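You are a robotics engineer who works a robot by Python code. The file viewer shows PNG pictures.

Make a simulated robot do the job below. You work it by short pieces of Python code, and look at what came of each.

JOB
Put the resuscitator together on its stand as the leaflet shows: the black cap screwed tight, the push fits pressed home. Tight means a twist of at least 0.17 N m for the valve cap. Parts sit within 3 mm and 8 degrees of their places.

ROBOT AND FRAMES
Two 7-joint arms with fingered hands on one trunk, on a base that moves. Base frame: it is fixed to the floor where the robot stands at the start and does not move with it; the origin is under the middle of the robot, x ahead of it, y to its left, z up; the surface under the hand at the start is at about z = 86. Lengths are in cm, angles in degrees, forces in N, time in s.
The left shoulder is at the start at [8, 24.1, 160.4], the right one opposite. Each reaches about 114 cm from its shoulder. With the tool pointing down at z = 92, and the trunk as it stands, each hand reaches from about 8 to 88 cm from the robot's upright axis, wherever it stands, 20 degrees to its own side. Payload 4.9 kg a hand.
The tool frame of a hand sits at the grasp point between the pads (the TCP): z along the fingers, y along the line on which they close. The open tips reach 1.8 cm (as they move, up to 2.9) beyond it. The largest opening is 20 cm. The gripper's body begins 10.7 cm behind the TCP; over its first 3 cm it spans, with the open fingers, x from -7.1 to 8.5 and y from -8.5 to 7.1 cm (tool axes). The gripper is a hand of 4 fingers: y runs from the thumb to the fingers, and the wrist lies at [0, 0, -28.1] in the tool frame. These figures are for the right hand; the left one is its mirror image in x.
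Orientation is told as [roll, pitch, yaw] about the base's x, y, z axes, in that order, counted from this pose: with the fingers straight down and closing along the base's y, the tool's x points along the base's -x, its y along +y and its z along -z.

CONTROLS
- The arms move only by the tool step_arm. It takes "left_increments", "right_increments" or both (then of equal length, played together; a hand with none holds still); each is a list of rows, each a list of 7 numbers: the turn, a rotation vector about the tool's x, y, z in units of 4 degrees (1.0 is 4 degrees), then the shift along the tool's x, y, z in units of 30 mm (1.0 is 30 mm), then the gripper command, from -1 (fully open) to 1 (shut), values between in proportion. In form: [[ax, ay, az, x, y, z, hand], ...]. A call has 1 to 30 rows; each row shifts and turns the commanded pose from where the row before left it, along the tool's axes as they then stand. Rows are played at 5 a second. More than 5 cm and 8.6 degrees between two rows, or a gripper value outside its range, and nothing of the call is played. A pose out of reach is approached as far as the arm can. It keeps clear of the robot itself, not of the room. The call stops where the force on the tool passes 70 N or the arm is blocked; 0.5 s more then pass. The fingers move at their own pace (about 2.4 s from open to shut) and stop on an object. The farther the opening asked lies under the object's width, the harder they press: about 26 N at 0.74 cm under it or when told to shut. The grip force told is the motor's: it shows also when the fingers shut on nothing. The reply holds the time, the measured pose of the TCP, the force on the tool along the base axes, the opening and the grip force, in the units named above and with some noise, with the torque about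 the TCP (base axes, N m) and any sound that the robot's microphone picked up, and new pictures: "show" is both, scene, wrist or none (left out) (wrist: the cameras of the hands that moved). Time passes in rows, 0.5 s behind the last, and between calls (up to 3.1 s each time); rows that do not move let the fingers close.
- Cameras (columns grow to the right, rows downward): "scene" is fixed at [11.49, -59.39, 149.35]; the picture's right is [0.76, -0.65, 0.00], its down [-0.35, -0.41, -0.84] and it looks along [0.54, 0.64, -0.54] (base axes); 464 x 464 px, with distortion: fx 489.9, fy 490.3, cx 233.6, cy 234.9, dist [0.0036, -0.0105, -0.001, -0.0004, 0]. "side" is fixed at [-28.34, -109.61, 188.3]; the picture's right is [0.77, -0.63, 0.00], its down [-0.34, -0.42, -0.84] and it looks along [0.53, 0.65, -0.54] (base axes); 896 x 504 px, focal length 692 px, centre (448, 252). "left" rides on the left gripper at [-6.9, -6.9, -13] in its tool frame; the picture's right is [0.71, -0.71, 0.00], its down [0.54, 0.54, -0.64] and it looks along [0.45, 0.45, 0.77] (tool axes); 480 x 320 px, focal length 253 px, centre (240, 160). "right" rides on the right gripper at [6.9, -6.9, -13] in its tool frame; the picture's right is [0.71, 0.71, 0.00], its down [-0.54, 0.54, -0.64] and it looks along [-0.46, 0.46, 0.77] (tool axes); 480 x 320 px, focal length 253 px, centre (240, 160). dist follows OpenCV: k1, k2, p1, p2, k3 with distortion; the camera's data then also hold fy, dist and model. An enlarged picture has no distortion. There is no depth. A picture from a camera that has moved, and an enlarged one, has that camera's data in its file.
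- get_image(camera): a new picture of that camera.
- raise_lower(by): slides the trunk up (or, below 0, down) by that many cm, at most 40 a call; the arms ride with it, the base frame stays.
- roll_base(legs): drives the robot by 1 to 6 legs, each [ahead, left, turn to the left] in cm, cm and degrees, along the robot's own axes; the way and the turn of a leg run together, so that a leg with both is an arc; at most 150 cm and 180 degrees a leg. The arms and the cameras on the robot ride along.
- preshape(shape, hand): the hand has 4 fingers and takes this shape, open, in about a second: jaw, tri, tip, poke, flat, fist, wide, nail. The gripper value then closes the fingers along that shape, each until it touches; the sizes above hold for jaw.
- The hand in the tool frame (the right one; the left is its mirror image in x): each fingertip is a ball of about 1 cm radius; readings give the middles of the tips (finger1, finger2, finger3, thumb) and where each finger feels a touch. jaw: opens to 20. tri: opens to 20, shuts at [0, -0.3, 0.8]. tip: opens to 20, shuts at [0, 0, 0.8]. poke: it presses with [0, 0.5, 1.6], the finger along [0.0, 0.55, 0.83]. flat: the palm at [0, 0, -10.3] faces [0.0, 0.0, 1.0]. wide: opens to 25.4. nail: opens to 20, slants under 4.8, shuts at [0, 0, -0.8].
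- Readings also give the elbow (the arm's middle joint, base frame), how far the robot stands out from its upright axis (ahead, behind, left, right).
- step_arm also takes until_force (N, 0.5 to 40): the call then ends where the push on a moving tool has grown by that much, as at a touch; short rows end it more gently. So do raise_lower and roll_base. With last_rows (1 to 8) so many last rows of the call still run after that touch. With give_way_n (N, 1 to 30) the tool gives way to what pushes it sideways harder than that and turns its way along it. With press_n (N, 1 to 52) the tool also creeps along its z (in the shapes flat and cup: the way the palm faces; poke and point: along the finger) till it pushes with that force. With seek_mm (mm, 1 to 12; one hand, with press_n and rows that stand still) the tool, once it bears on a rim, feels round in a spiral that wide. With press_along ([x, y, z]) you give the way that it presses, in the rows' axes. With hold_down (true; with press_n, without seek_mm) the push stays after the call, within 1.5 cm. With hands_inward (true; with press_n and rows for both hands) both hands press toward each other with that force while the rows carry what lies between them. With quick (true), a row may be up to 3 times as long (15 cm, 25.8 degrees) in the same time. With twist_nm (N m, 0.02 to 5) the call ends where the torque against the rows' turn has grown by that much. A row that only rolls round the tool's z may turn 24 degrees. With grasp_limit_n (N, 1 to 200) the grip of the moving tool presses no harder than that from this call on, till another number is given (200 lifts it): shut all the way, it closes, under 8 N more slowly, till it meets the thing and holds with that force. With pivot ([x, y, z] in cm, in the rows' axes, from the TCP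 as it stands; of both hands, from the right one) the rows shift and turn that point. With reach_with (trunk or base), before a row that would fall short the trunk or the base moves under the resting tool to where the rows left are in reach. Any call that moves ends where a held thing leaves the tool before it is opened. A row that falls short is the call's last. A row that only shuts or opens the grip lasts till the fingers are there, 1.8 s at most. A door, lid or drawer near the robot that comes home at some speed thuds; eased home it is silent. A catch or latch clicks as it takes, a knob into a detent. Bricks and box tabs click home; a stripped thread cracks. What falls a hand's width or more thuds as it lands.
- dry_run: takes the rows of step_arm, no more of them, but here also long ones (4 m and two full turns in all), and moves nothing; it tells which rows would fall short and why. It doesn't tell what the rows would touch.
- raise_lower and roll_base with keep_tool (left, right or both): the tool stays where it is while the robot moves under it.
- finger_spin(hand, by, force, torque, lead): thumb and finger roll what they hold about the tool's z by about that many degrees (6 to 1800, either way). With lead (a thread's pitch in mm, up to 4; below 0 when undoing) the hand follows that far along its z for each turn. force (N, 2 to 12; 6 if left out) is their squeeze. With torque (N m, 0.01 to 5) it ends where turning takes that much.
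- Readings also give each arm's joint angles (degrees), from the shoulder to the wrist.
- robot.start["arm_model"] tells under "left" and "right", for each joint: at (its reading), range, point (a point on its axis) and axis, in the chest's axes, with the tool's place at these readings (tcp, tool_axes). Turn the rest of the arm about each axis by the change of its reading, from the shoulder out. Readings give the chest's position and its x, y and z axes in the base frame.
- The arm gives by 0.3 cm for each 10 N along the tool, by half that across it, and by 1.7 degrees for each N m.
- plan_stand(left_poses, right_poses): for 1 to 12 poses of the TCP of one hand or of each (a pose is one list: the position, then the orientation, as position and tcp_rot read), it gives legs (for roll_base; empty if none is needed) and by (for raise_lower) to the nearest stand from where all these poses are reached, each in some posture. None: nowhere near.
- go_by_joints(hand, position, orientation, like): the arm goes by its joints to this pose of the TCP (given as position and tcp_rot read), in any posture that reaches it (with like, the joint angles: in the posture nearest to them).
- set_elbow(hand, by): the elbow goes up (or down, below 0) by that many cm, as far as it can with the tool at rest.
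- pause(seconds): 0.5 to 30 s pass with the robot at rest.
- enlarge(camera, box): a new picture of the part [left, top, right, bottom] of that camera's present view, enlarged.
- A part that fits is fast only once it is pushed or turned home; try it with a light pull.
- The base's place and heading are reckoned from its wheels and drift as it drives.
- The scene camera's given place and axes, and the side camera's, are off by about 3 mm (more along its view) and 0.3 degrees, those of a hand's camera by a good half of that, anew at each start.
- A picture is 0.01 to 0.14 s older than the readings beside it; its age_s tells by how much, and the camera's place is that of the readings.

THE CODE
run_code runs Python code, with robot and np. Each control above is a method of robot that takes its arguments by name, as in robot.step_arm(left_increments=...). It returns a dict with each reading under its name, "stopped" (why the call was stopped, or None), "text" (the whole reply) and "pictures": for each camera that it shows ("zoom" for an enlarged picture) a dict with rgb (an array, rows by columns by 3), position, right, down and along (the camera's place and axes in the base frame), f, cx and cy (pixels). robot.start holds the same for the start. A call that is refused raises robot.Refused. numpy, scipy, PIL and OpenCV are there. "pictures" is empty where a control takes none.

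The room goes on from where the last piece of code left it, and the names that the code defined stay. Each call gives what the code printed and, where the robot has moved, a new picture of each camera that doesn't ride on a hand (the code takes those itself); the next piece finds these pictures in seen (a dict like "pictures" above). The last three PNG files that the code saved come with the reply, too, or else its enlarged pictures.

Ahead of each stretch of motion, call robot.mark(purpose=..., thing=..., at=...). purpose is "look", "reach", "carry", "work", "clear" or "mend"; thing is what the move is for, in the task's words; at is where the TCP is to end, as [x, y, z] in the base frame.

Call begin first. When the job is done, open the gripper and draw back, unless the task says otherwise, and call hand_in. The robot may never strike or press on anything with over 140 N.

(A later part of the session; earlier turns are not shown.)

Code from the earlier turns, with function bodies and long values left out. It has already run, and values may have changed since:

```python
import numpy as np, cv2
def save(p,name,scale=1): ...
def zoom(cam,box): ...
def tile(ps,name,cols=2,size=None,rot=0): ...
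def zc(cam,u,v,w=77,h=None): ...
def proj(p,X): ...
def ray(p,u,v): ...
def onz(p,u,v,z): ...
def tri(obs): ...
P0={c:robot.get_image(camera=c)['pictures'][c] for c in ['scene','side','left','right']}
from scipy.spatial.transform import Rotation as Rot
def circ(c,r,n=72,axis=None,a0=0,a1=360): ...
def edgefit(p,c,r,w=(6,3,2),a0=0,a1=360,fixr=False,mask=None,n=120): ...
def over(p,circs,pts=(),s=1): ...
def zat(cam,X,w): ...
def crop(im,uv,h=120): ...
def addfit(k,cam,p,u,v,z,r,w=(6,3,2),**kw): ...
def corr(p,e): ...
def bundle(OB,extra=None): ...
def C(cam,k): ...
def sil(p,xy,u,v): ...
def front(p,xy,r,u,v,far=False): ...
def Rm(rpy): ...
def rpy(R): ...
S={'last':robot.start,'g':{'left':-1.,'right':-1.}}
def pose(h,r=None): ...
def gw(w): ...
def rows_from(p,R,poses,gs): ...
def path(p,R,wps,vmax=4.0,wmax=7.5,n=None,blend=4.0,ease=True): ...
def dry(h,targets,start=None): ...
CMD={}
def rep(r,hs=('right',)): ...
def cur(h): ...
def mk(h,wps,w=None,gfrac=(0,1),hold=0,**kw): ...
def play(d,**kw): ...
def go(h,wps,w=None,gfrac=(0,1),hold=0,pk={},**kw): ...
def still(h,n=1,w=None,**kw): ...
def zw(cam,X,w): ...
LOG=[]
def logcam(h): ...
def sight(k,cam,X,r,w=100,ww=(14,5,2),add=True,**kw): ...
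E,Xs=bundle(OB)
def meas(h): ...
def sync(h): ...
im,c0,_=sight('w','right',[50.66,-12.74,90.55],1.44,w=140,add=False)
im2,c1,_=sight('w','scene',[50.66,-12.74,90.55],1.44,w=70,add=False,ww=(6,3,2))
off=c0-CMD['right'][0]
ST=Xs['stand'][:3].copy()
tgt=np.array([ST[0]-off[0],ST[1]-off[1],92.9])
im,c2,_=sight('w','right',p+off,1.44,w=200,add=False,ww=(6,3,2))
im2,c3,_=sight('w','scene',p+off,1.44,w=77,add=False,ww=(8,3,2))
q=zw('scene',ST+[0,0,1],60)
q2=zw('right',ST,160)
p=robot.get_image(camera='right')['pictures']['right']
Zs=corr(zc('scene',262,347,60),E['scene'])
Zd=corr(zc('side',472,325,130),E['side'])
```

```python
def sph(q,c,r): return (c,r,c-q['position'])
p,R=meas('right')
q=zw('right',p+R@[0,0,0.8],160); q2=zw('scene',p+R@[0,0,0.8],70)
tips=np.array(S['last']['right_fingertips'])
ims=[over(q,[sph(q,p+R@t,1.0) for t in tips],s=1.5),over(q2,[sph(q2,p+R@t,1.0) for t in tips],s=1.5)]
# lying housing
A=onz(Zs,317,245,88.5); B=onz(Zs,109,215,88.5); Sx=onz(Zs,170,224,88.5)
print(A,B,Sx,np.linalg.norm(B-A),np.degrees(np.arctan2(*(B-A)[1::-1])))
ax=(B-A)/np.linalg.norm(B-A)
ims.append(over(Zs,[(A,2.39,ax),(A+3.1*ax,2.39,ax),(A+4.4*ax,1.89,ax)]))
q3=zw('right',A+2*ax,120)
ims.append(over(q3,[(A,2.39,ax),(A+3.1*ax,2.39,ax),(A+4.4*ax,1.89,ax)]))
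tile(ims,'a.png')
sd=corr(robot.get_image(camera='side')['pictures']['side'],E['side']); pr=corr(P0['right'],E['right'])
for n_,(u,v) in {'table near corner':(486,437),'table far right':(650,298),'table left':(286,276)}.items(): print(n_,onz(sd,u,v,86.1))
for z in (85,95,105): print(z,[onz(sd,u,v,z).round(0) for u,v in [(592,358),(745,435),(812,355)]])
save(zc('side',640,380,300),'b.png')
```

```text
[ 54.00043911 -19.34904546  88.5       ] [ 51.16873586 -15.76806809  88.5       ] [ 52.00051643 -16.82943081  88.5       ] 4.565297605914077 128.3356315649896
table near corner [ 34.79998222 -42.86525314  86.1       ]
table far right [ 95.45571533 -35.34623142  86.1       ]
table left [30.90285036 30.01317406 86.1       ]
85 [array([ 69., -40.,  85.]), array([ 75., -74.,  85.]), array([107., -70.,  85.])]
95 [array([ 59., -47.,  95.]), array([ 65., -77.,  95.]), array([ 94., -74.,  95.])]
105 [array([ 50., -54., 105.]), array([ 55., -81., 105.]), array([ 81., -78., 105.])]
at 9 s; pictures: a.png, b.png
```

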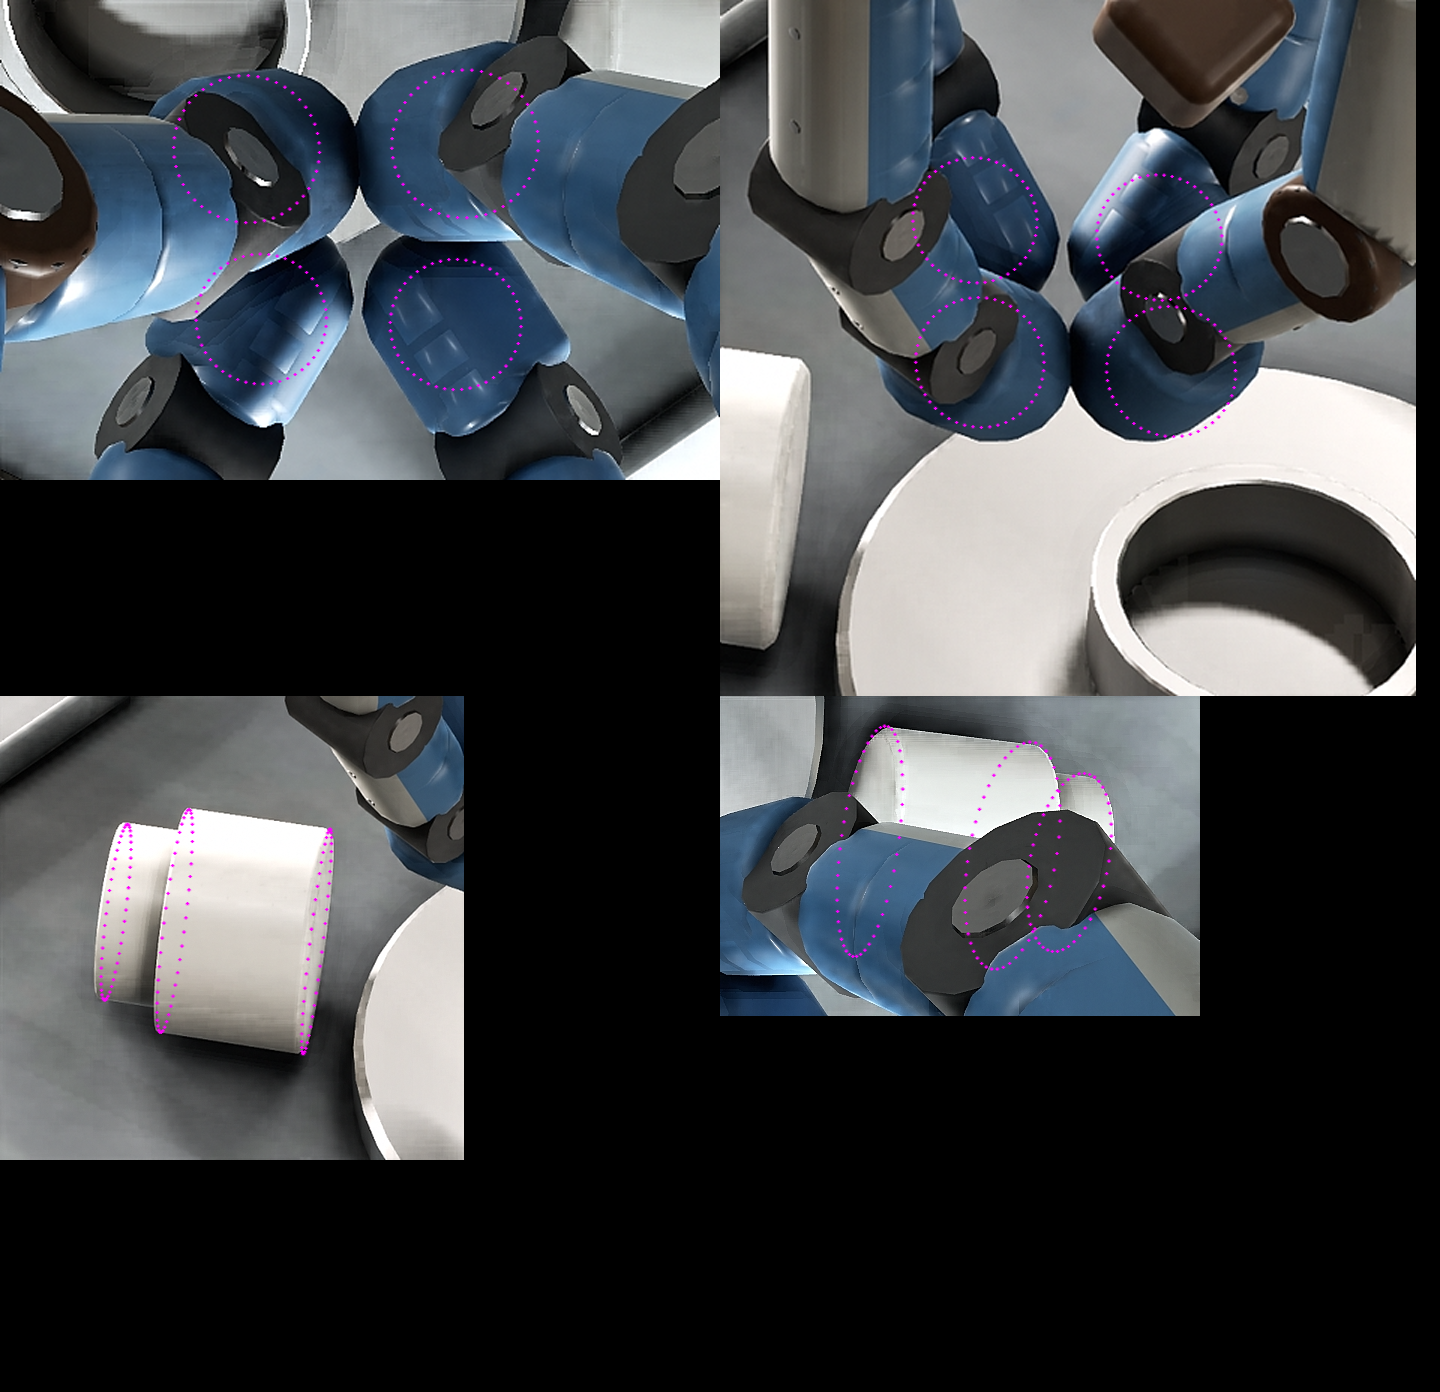

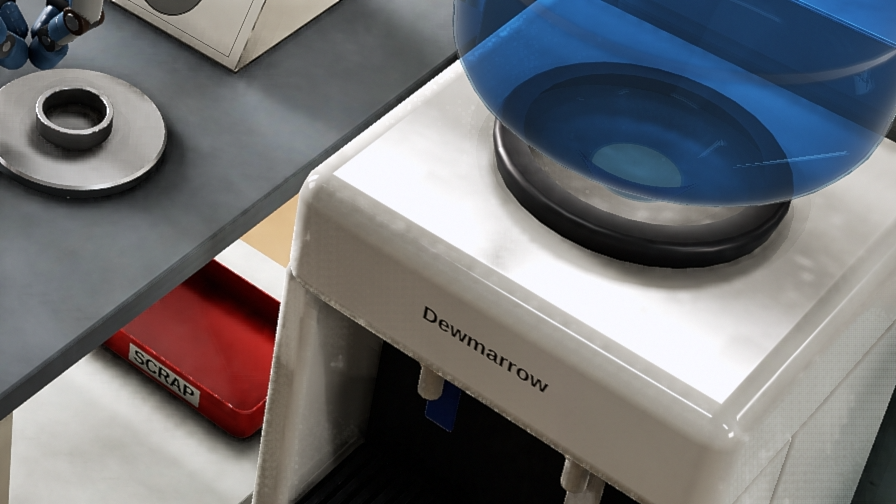

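```python
WL=(A.copy(),ax.copy())
robot.mark(purpose='mend',thing='white inlet housing',at=[53.0,-18.0,89.3])
r=robot.preshape(shape='tip',hand='right'); S['g']['right']=-1.; rep(r)
p=robot.get_image(camera='right')['pictures']['right']; save(p,'a.png',2)
```

```text
t 10.2 stopped: None
right [56.42, -23.01, 95.14] [0.1, 0.1, 0.0] F [-0.3, 0.1, -0.6] T [0.0, 0.02, -0.02] w 18.92 gf 0.0
  tips [[14.25, -0.02, -1.01], [0.04, 10.43, 1.12], [-14.07, -0.02, -0.94], [-0.06, -10.45, 1.03]] J [54.3, 64.7, -119.0, 102.1, 57.1, -70.1, -29.7]
at 10 s; pictures: scene, side, a.png
```

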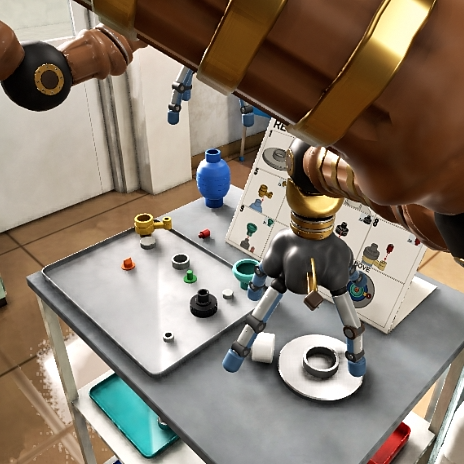

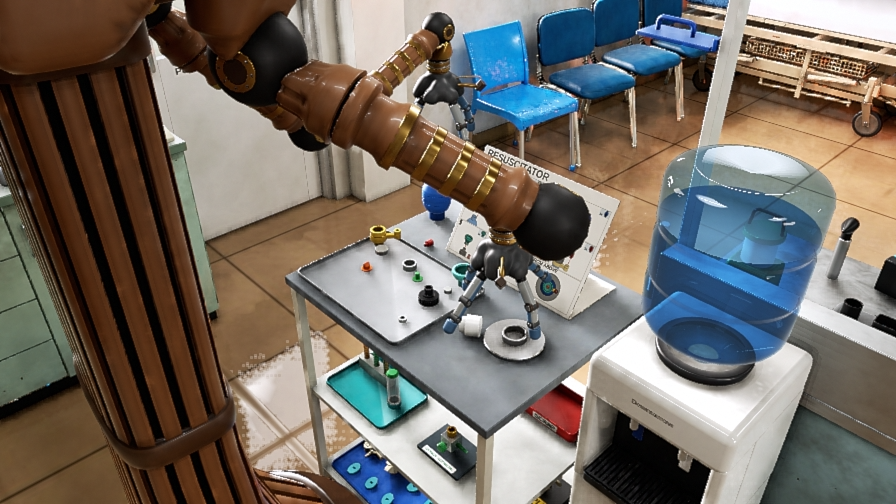

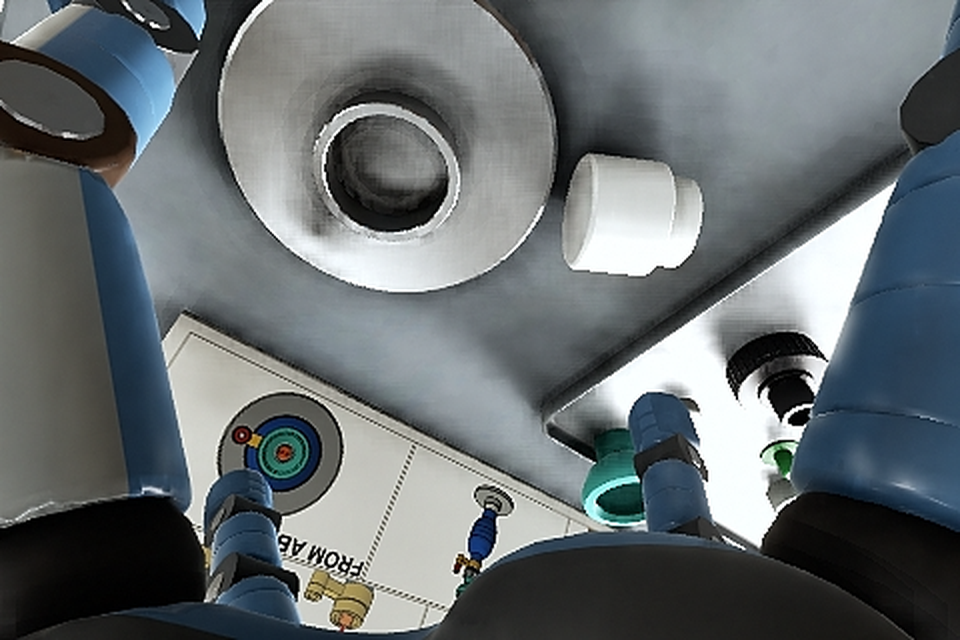

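```python
print('dispenser foot',onz(pr,68,93,0),onz(pr,170,2,0))
print('table right edge',onz(pr,115,125,86.1),onz(pr,193,0,86.1), onz(corr(seen['scene'],E['scene']),463,296,86.1),onz(corr(seen['scene'],E['scene']),352,463,86.1))
q3=zw('right',A+2*ax,120); c=over(q3,[(A,2.39,ax),(A+3.1*ax,2.39,ax),(A+4.4*ax,1.89,ax)],s=1.5)
im,_,_=sight('stand','right',Xs['stand'][:3],2.45,w=120,ww=(8,3,2))
tile([c,im],'a.png')
CMD['right']=None; sync('right')
Pw=A+1.9*ax
print(Pw)
for f,al in [(80,70),(80,80),(65,75)]:
    T=np.array([46,-35,89.]); print(f,al,dry('right',[([Pw[0],Pw[1],95],[0,0,-52]),([Pw[0],Pw[1],89.3],[0,-6,-52]),([Pw[0],Pw[1],94],[0,0,-52]),([48,-33,97],[0,20,f-180]),([46,-35,95],[0,al,f-180]),(T,[0,al,f-180])]))
```

```text
dispenser foot [166.43294095 -61.37081889   0.        ] [ 92.5124767  -46.92446397   0.        ]
table right edge [ 94.94344409 -37.29266562  86.1       ] [ 67.50565474 -39.50830033  86.1       ] [ 94.01941394 -32.06233824  86.1       ] [ 49.13688016 -39.99700452  86.1       ]
stand right [ 58.43 -26.11  88.71] 2.461 0.39
[ 52.82193189 -17.85870297  88.5       ]
80 70 every row is in reach
right fingertips at the last pose, as now bent (base frame): [[46.7, -31.0, 103.0], [56.9, -35.8, 88.6], [45.0, -40.9, 75.7], [35.3, -32.1, 88.7]]
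80 80 every row is in reach
right fingertips at the last pose, as now bent (base frame): [[46.3, -33.5, 103.4], [56.9, -35.8, 88.8], [45.4, -38.5, 74.8], [35.3, -32.1, 88.8]]
65 75 every row is in reach
right fingertips at the last pose, as now bent (base frame): [[47.1, -32.4, 103.3], [56.3, -38.6, 88.7], [43.9, -39.3, 75.2], [36.4, -29.4, 88.7]]
at 10 s; pictures: scene, side, a.png
```

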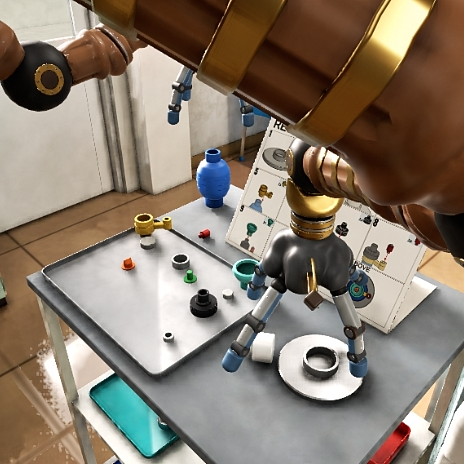

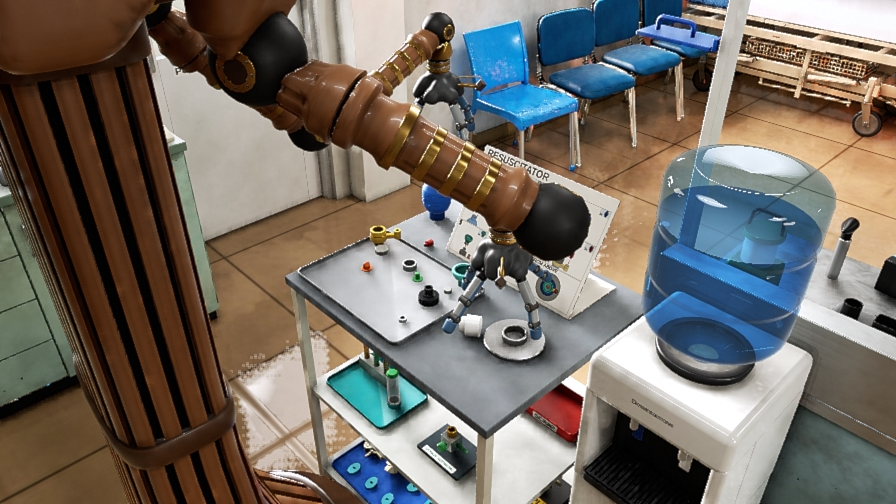

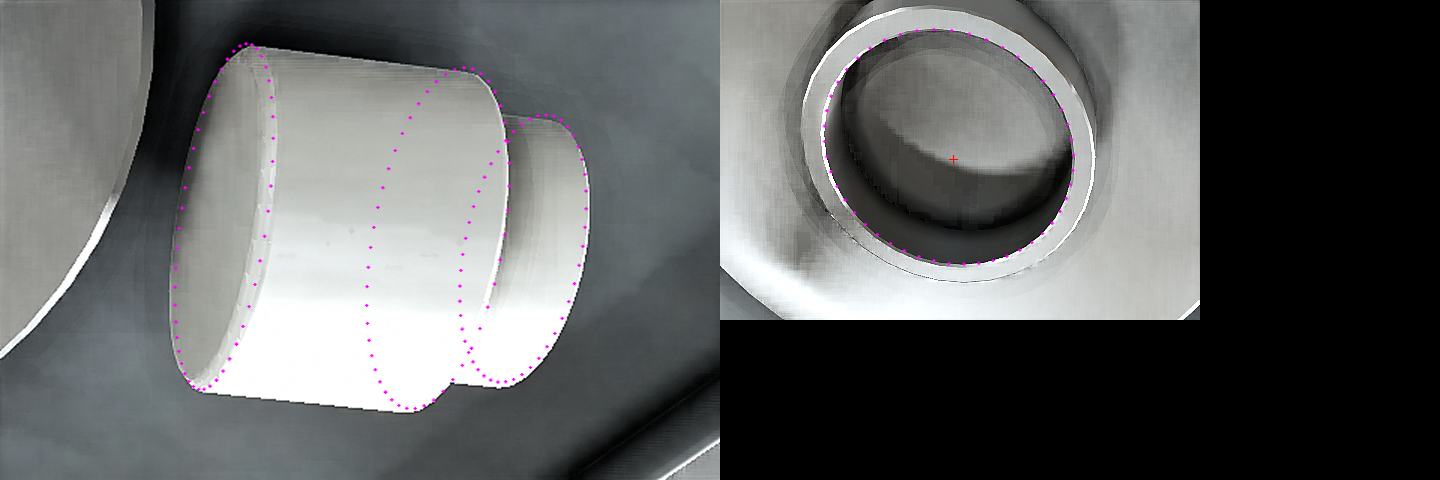

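```python
def tcp_for(pt,rot,dz=0.8): 
    R=Rm(rot); return np.asarray(pt,float)-R[:,2]*dz
Pw=A+2.0*ax+np.array([0.0,0.0,-0.05])
rot=[0,-4,-51.7]
T=tcp_for(Pw,rot)
r=go('right',[(T+[0,0,5.5],rot),(T+[0,0,2.5],rot)],w=7.0,gfrac=(0,0.75),pk=dict(blend=1.5))
p=sync('right'); print(p,T); logcam('right')
q3=zw('right',A+2*ax,200)
R=CMD['right'][1]
tile([over(q3,[(A,2.39,ax),(A+3.1*ax,2.39,ax),(A+4.4*ax,1.89,ax)]+[sph(q3,p+R@t,1.0) for t in np.array(r['right_fingertips'])],s=2)],'a.png',1)
```

```text
t 13.1 stopped: None
right [52.72, -17.56, 91.74] [-0.1, -3.8, -51.7] F [0.6, -0.1, -0.1] T [0.0, 0.0, -0.01] w 7.25 gf 0.1
  tips [[14.57, -0.1, -1.33], [-0.06, 4.29, 0.79], [-14.27, 0.0, -1.07], [-0.01, -4.65, 0.71]] J [57.0, 49.6, -116.3, 103.9, 40.1, -81.6, 23.2]
  | right joints allow a turn about the tool's z of: [190.0, -230.0]
[ 52.71934358 -17.54870166  91.75693715] [ 52.72531832 -17.73646931  89.24805124]
at 13 s; pictures: scene, side, a.png
```

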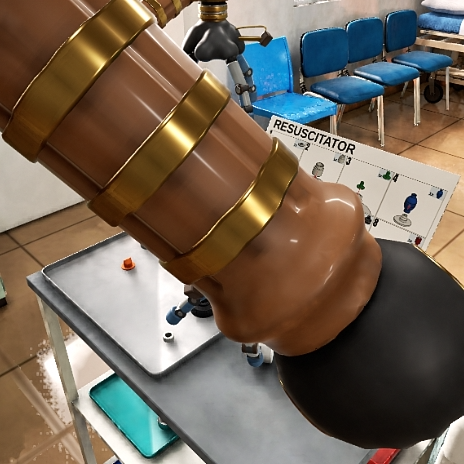

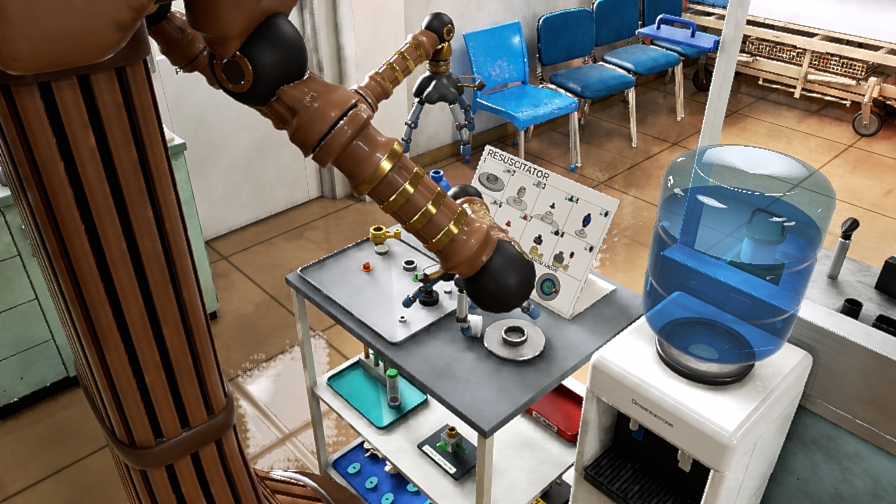

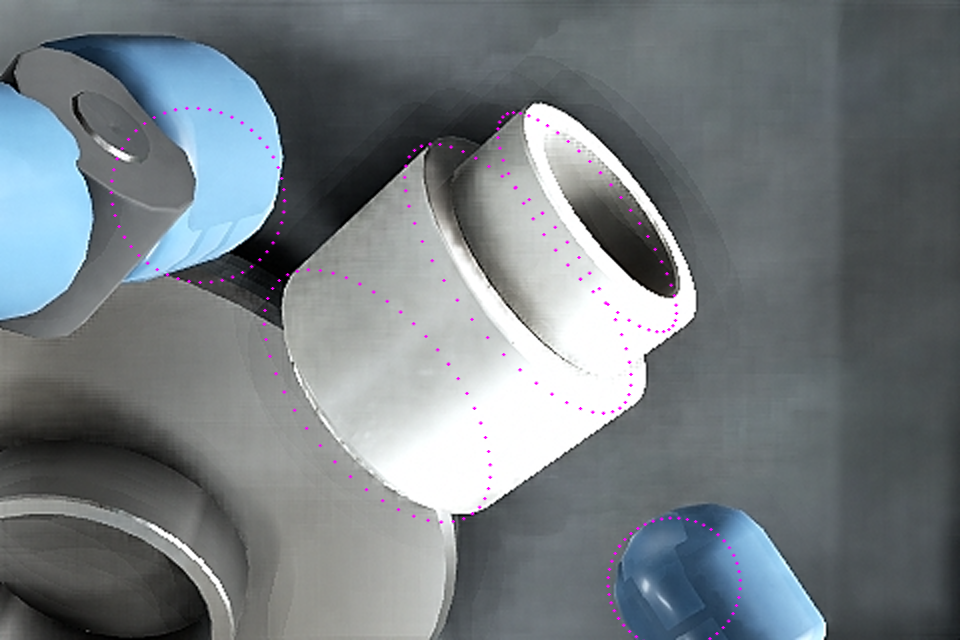

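```python
M=A+4.4*ax
qa=corr(LOG[-2][3],E['right'])
X,e=tri([(q3,611/2,209/2),(qa,*proj(qa,M)[0])]); print(X,X-M,e)
X2,e=tri([(q3,611/2,209/2),(Zs,*proj(Zs,M)[0])]); print(X2,X2-M,e)
print(onz(q3,611/2,209/2,88.5)-M, onz(q3,611/2,209/2,88.3)-M)
im,_,_=sight('stand','right',Xs['stand'][:3],2.45,w=120,ww=(16,5,2),add=False)
tile([im],'a.png',1,2)
for l in LOG: 
    h,p_,R_,c_=l; print(h,(R_.T@(c_['position']-p_)).round(2),(R_.T@c_['along']).round(4),(R_.T@c_['right']).round(4))
```

```text
[ 51.30627563 -15.61310645  88.1135032 ] [ 0.03501113  0.28461955 -0.3864968 ] [0.00786106290781507, 0.00786106290783809]
[ 51.42712395 -15.62190319  88.09836292] [ 0.15585944  0.27582282 -0.40163708] [0.09321770044999722, 0.0932177004500264]
[-0.16633923  0.28468868  0.        ] [-0.05813201  0.2866895  -0.2       ]
stand right [ 58.37 -25.94  88.71] 2.444 0.24
right [  6.84  -6.93 -12.87] [-0.4553  0.4551  0.7651] [7.070e-01 7.072e-01 1.000e-04]
left [ -6.81  -6.74 -12.91] [0.4551 0.4535 0.7663] [ 7.066e-01 -7.077e-01 -7.000e-04]
right [  6.84  -6.83 -13.09] [-0.4547  0.4544  0.7661] [0.7075 0.7067 0.0009]
right [  6.82  -6.77 -12.91] [-0.4549  0.4541  0.7661] [ 7.060e-01  7.082e-01 -3.000e-04]
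right [  6.73  -6.83 -12.79] [-0.4545  0.4542  0.7662] [7.073e-01 7.069e-01 6.000e-04]
right [  6.92  -6.89 -13.04] [-0.454   0.4543  0.7665] [0.708  0.7062 0.0008]
at 13 s; pictures: a.png
```

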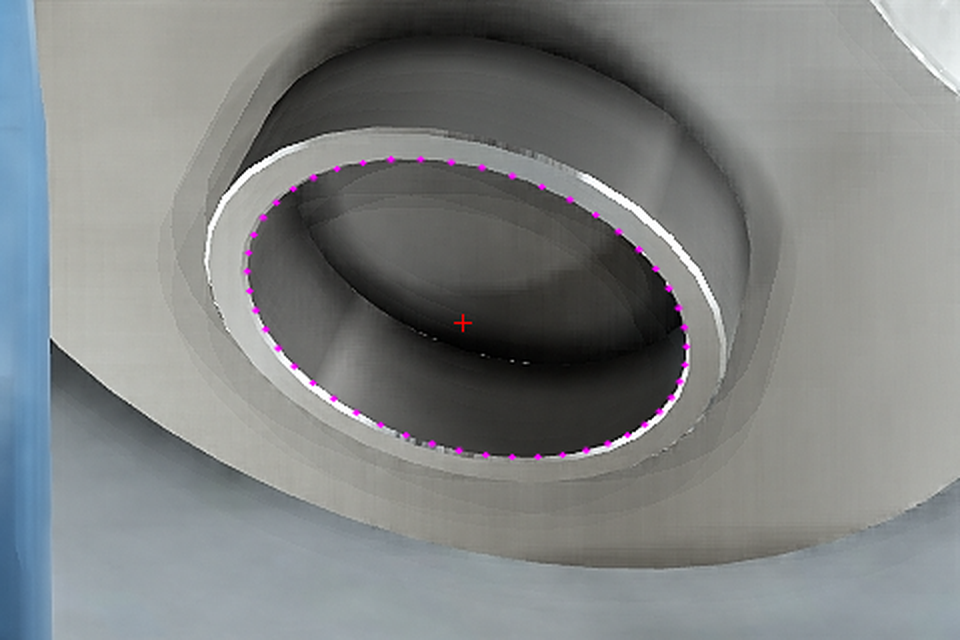

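```python
def meas(h):
    p,R=pose(h); c=robot.get_image(camera=h)['pictures'][h]
    off=np.array([6.85 if h=='right' else -6.85,-6.85,-12.95])
    return (p+np.asarray(c['position'])-R@off)/2,R
Pw=np.array([52.70,-17.60,88.25]); T=tcp_for(Pw,rot); sync('right')
r=go('right',[(T,rot)],w=6.0,pk=dict(vmax=1.5),until_force=6)
r=still('right',3,w=0,grasp_limit_n=8)
p=sync('right'); R=CMD['right'][1]; logcam('right')
q3=zw('right',Pw,220)
tile([over(q3,[sph(q3,p+R@t,1.0) for t in np.array(r['right_fingertips'])],[Pw],s=2)],'a.png',1)
```

```text
t 14.7 stopped: None
right [52.8, -17.55, 89.11] [-0.1, -3.7, -51.5] F [-0.4, -0.4, -0.8] T [-0.03, -0.01, -0.02] w 6.17 gf 0.1
  tips [[14.59, 0.0, -1.37], [0.05, 4.08, 0.83], [-14.27, 0.0, -1.07], [0.01, -4.07, 0.79]] J [56.7, 48.1, -117.3, 100.5, 38.9, -79.0, 22.3]
  | right joints allow a turn about the tool's z of: [190.0, -230.0]
t 16.8 stopped: None
right [52.65, -17.59, 89.03] [-0.1, -3.8, -51.7] F [-0.3, 0.0, 0.0] T [-0.03, -0.05, -0.01] w 4.52 gf 8.2
  tips [[12.42, 0.01, 0.4], [-0.01, 3.03, 0.84], [-12.6, 0.01, 0.19], [-0.02, -3.13, 0.78]] J [56.8, 48.1, -117.3, 100.4, 38.8, -79.0, 22.2]
  | left_mean force: [-0.17, 0.09, -0.05]
  | right_mean force: [-0.02, 0.02, 0.1]
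  | right_touch: [-, [0.05, 2.3, 0.7], [-12.62, 0.05, 1.11], [0.06, -2.51, 0.68]]
  | right joints allow a turn about the tool's z of: [190.0, -230.0]
at 17 s; pictures: scene, side, a.png
```

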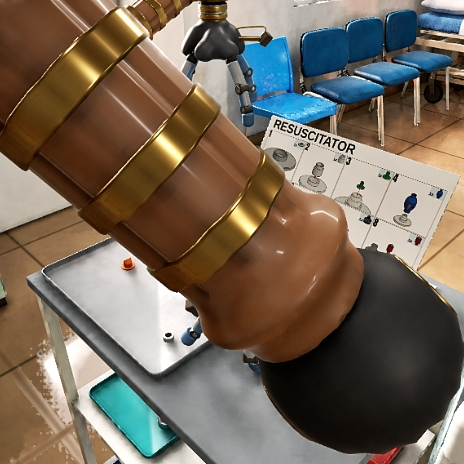

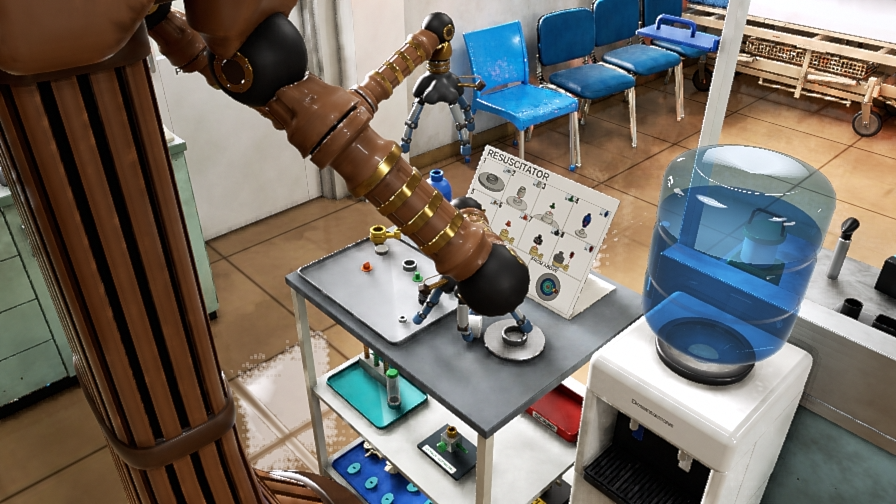

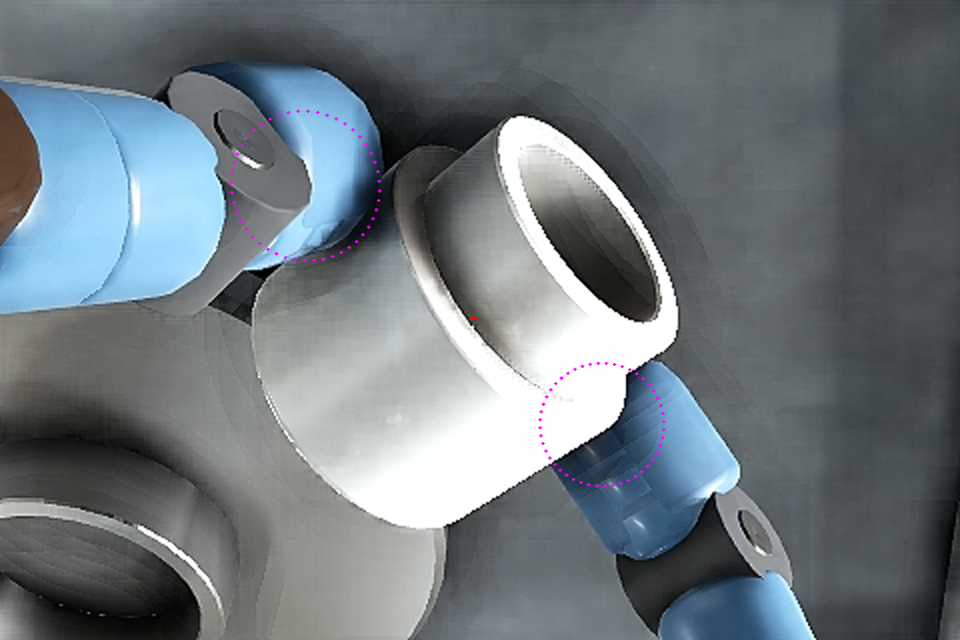

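```python
def held_circle(h,X,r,axis,w=200):
    return zw(h,X,w)
r=go('right',[(CMD['right'][0]+[0,0,1.5],rot)],hold=3,pk=dict(vmax=0.8))
p=sync('right'); R=CMD['right'][1]
q4=zw('right',Pw+[0,0,1.5],220)
tile([over(q4,[],[Pw+[0,0,1.5]],s=2)],'a.png',1)
```

```text
t 18.5 stopped: None
right [52.67, -17.59, 90.44] [-0.1, -3.8, -51.7] F [-0.3, 0.1, -1.0] T [0.02, 0.0, 0.0] w 4.52 gf 8.0
  tips [[12.54, -0.01, 0.21], [-0.01, 3.03, 0.84], [-11.53, 0.05, 0.53], [-0.02, -3.13, 0.78]] J [57.0, 48.8, -116.7, 102.3, 39.4, -80.4, 22.5]
  | left_mean force: [0.09, -0.34, 0.12]
  | right_mean force: [0.18, -0.15, -0.62]
  | right_touch: [-, [0.02, 2.24, 0.72], -, [0.02, -2.56, 0.72]]
  | right joints allow a turn about the tool's z of: [190.0, -230.0]
at 19 s; pictures: scene, side, a.png
```

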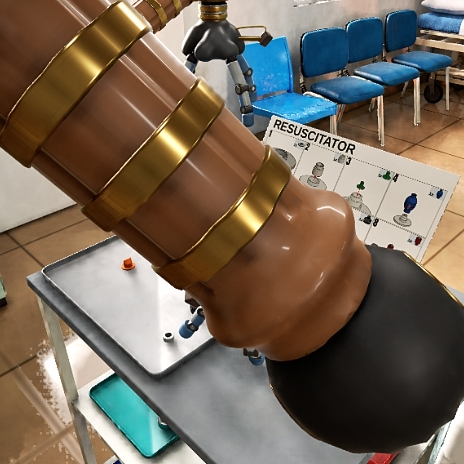

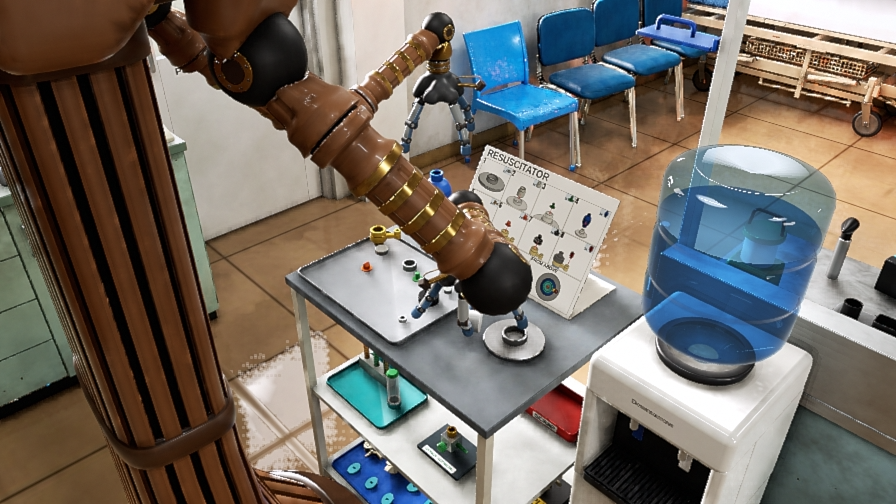

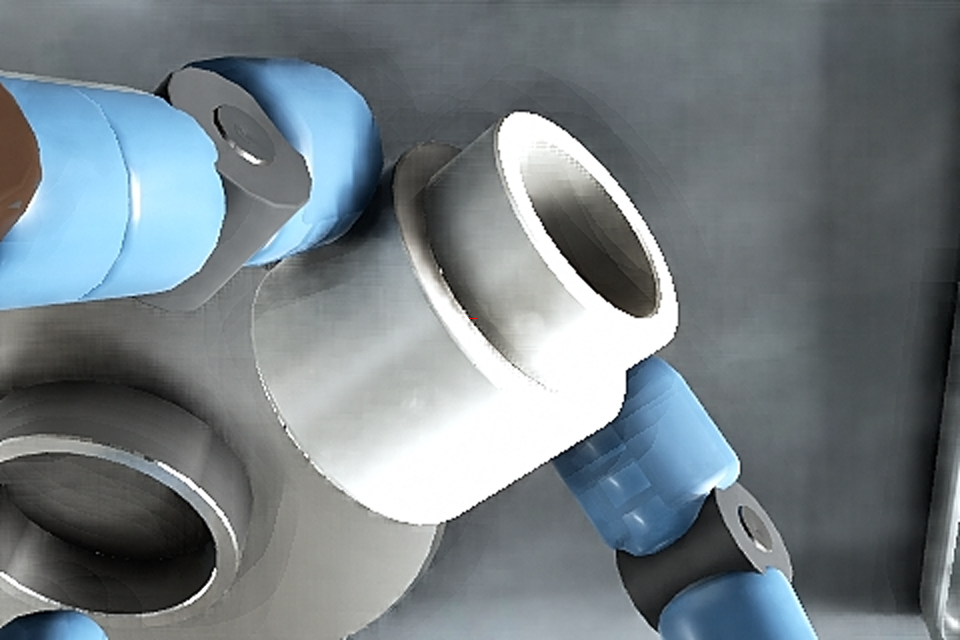

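```python
Q=np.array([46.0,-35.8])
wp=[(np.array([52.0,-18.8,94.0]),[0,-3,-55]),(tcp_for([47.2,-32.5,92.5],[0,10,-88]),[0,10,-88]),(tcp_for([*Q,90.6],[0,40,-95]),[0,40,-95]),(tcp_for([*Q,89.9],[0,65,-95]),[0,65,-95]),(tcp_for([*Q,89.1],[0,86,-95]),[0,86,-95])]
m=mk('right',wp,vmax=2.2,wmax=6.5,blend=1.5); print(len(m[0]))
# clearance of the low spare finger from the table slab along the path
p,R=cur('right'); worst=9
fing=np.array([[-5.5,0,-11],[-7.4,0,-8],[-9.3,0,-5],[-10.7,0,-2],[-11.5,0,.5],[-14.4,0,-1.2],[12.5,0,.2]])
for row in m[0]:
    p=p+R@np.array(row[3:6])*3; R=R@Rot.from_rotvec(np.radians(np.array(row[:3])*4)).as_matrix()
    F=p+fing@R.T; dy=np.maximum(0,(-39.5+0.079*(F[:,0]-67.5))-F[:,1]); dz=np.maximum(0,np.maximum(F[:,2]-86.1,83.5-F[:,2]))
    worst=min(worst,np.hypot(dy,dz).min())
print('min centre distance',worst)
print(robot.dry_run(right_increments=m[0])['text'])
if worst>2.5:
    robot.mark(purpose='mend',thing='white inlet housing',at=[46.0,-36.6,88.3])
    r=play({'right':m}); print(r['right_elbow'])
    p=sync('right')
    tile([zw('right',[*Q,89.1],260),zw('side',[*Q,89],200)['rgb'][:,150:750],zw('scene',[*Q,89],120)],'a.png',2)
```

```text
23
min centre distance 2.6039979634867683
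every row is in reach
right fingertips at the last pose, as now bent (base frame): [[46.0, -35.5, 101.8], [49.0, -36.0, 89.2], [45.9, -36.7, 77.7], [42.8, -35.5, 89.2]]
t 23.8 stopped: None
right [45.96, -36.55, 89.23] [-0.6, 83.5, -95.7] F [0.0, 0.3, -0.5] T [-0.01, -0.03, 0.04] w 4.52 gf 8.4
  tips [[12.54, -0.01, 0.21], [-0.01, 3.03, 0.84], [-11.53, 0.05, 0.53], [-0.02, -3.13, 0.78]] J [62.6, 36.6, -84.2, 17.8, 125.2, -104.4, -53.8]
  | right_touch: [-, [-0.04, 2.29, 0.72], -, [0.04, -2.48, 0.71]]
  | right joints allow a turn about the tool's z of: [230.0, -120.0]
[23.93, -46.02, 124.56]
at 24 s; pictures: scene, side, a.png
```

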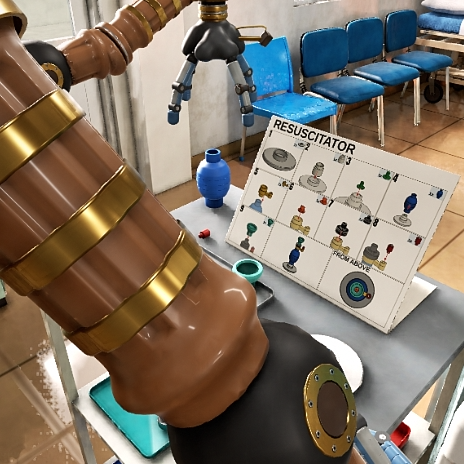

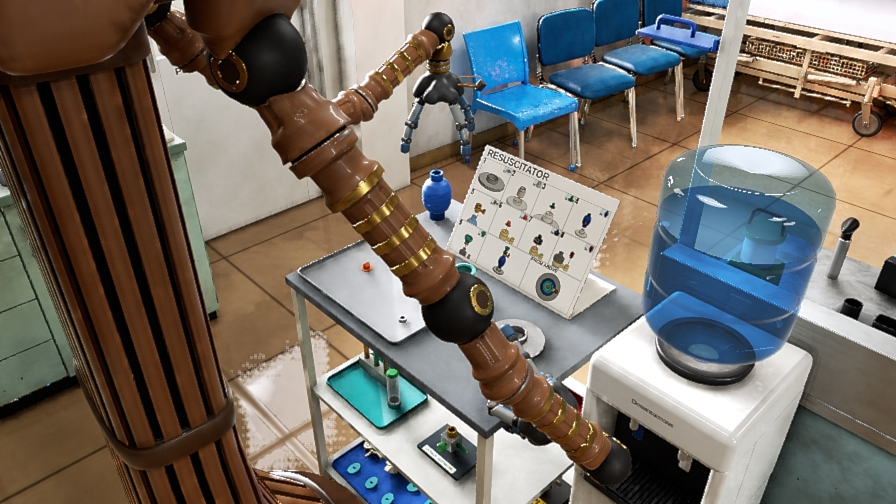

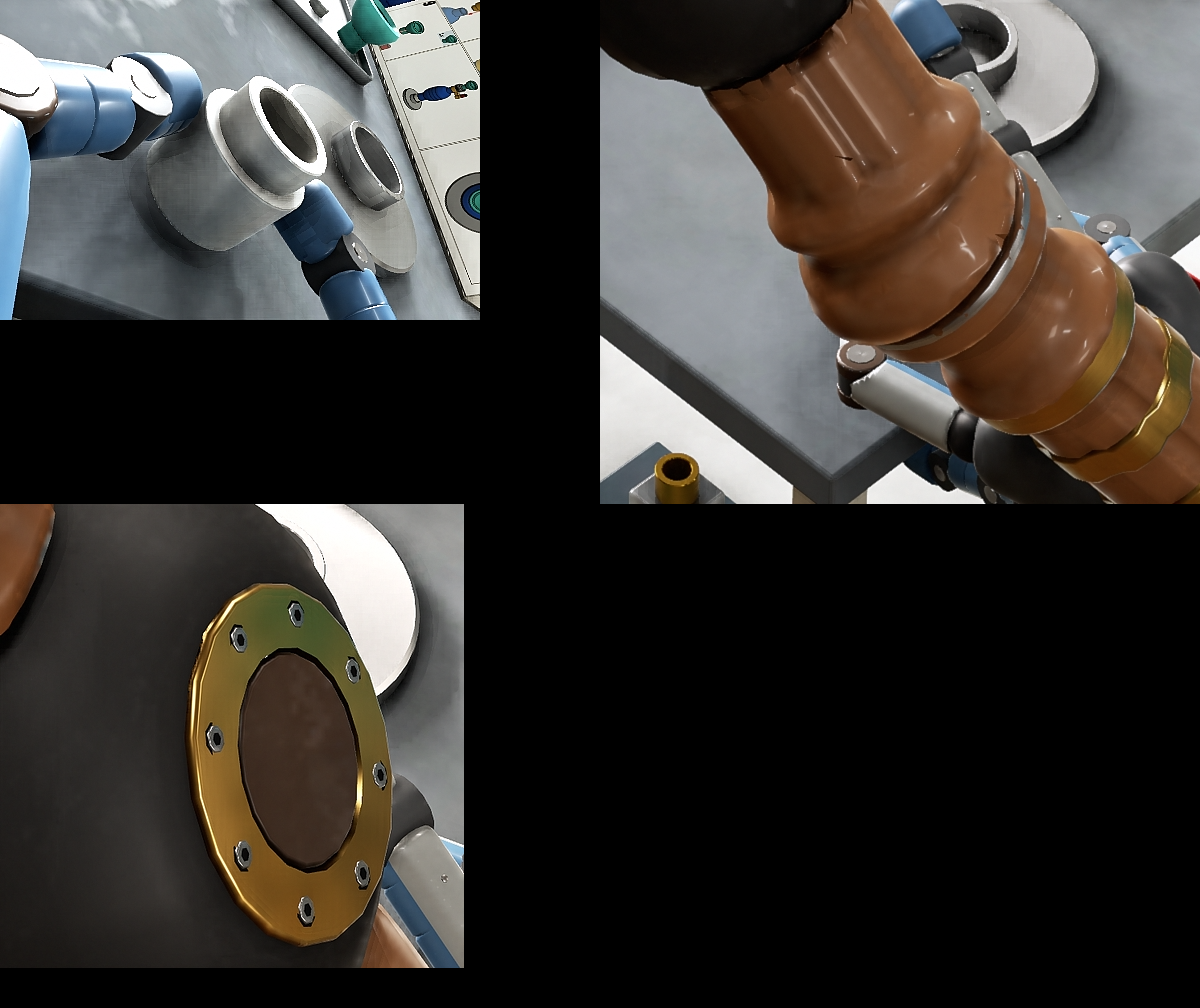

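```python
CMD['right']=None; p=sync('right'); R=CMD['right'][1]; print(p,rpy(R))
r=go('right',[(p+[0,0,-1.6],R)],pk=dict(vmax=0.25,ease=False),until_force=2.5)
p=sync('right'); print(p)
tile([zw('right',[*Q,88.5],220)],'a.png',1,2)
```

```text
[ 45.96936629 -36.63754459  89.26500564] [ -0.6  83.5 -95.7]
t 24.8 stopped: None
right [46.13, -36.59, 88.95] [-0.6, 83.5, -95.7] F [0.1, -0.2, -0.3] T [0.04, -0.04, -0.01] w 4.52 gf 7.9
  tips [[12.54, -0.01, 0.21], [-0.01, 3.03, 0.84], [-11.53, 0.05, 0.53], [-0.02, -3.13, 0.78]] J [57.8, 36.9, -81.5, 11.7, 125.6, -106.1, -56.7]
  | right_touch: [-, [-0.03, 2.28, 0.72], -, [0.0, -2.49, 0.66]]
  | right hand out of reach, approached as far as the arm can: row 3 (row 3: the arm is stretched; short by 0.5 cm and 0.0 degrees)
  | right joints allow a turn about the tool's z of: [230.0, -110.0]
[ 46.10936629 -36.58254459  88.93500564]
at 25 s; pictures: scene, side, a.png
```

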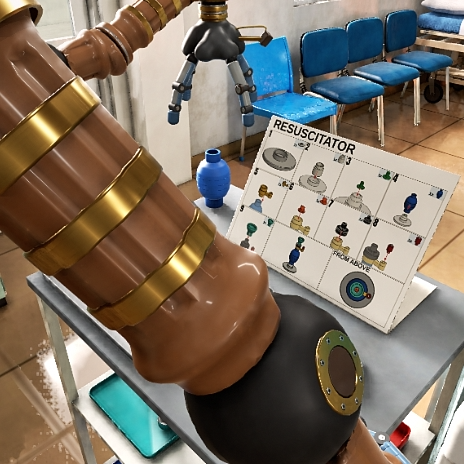

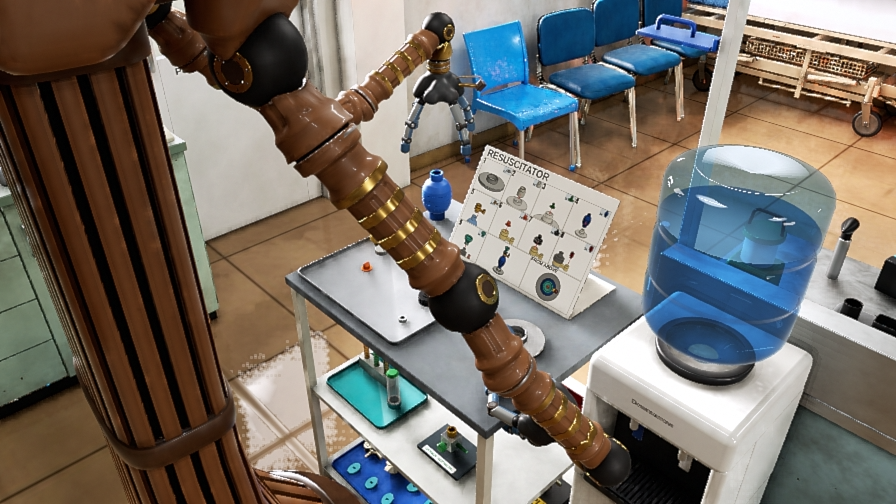

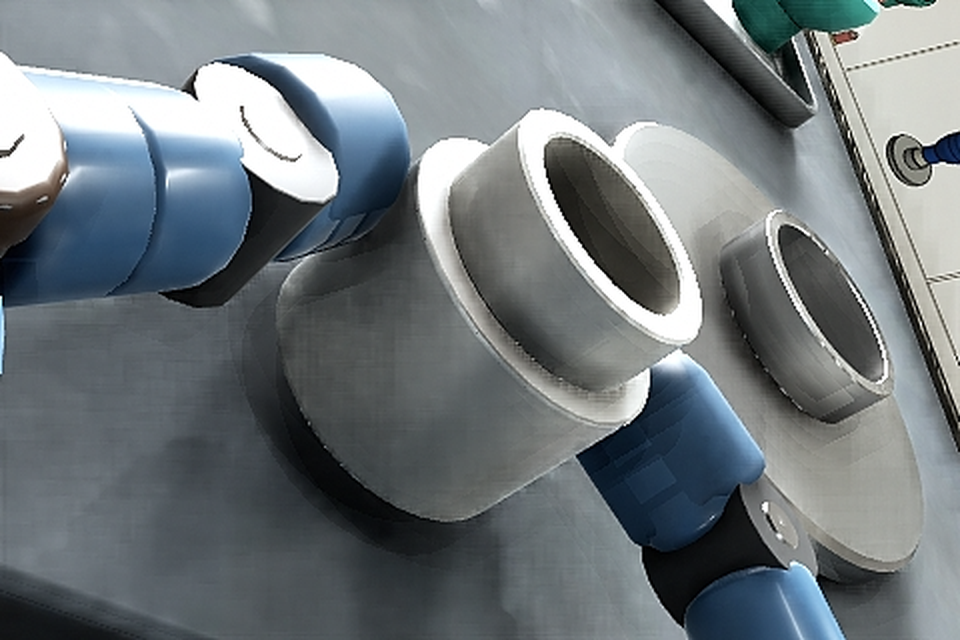

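```python
r=robot.raise_lower(by=-1.2,until_force=2.5); CMD['right']=None; CMD['left']=None; rep(r)
p=sync('right'); print(p,r['chest position'])
tile([zw('right',[*Q,88.2],220)],'a.png',1,2)
```

```text
t 26.2 stopped: the force on the tool changed by as much as was asked; the commanded pose is now the measured one
right [46.12, -36.65, 88.31] [-0.9, 83.7, -95.7] F [-1.0, -0.3, 0.6] T [0.0, 0.0, 0.01] w 4.52 gf 7.9
  tips [[12.54, -0.01, 0.21], [0.05, 3.0, 0.82], [-11.53, 0.05, 0.53], [-0.02, -3.13, 0.78]] J [57.5, 36.9, -79.5, 11.5, 123.8, -106.5, -56.6]
  | right_touch: [-, [0.19, 2.34, 0.69], -, [0.03, -2.4, 0.75]]
  | stopped: the force on the tool changed by as much as was asked; the commanded pose is now the measured one
[ 46.01355827 -36.622515    88.29433828] [0.63, -0.23, 159.45]
at 26 s; pictures: scene, side, a.png
```

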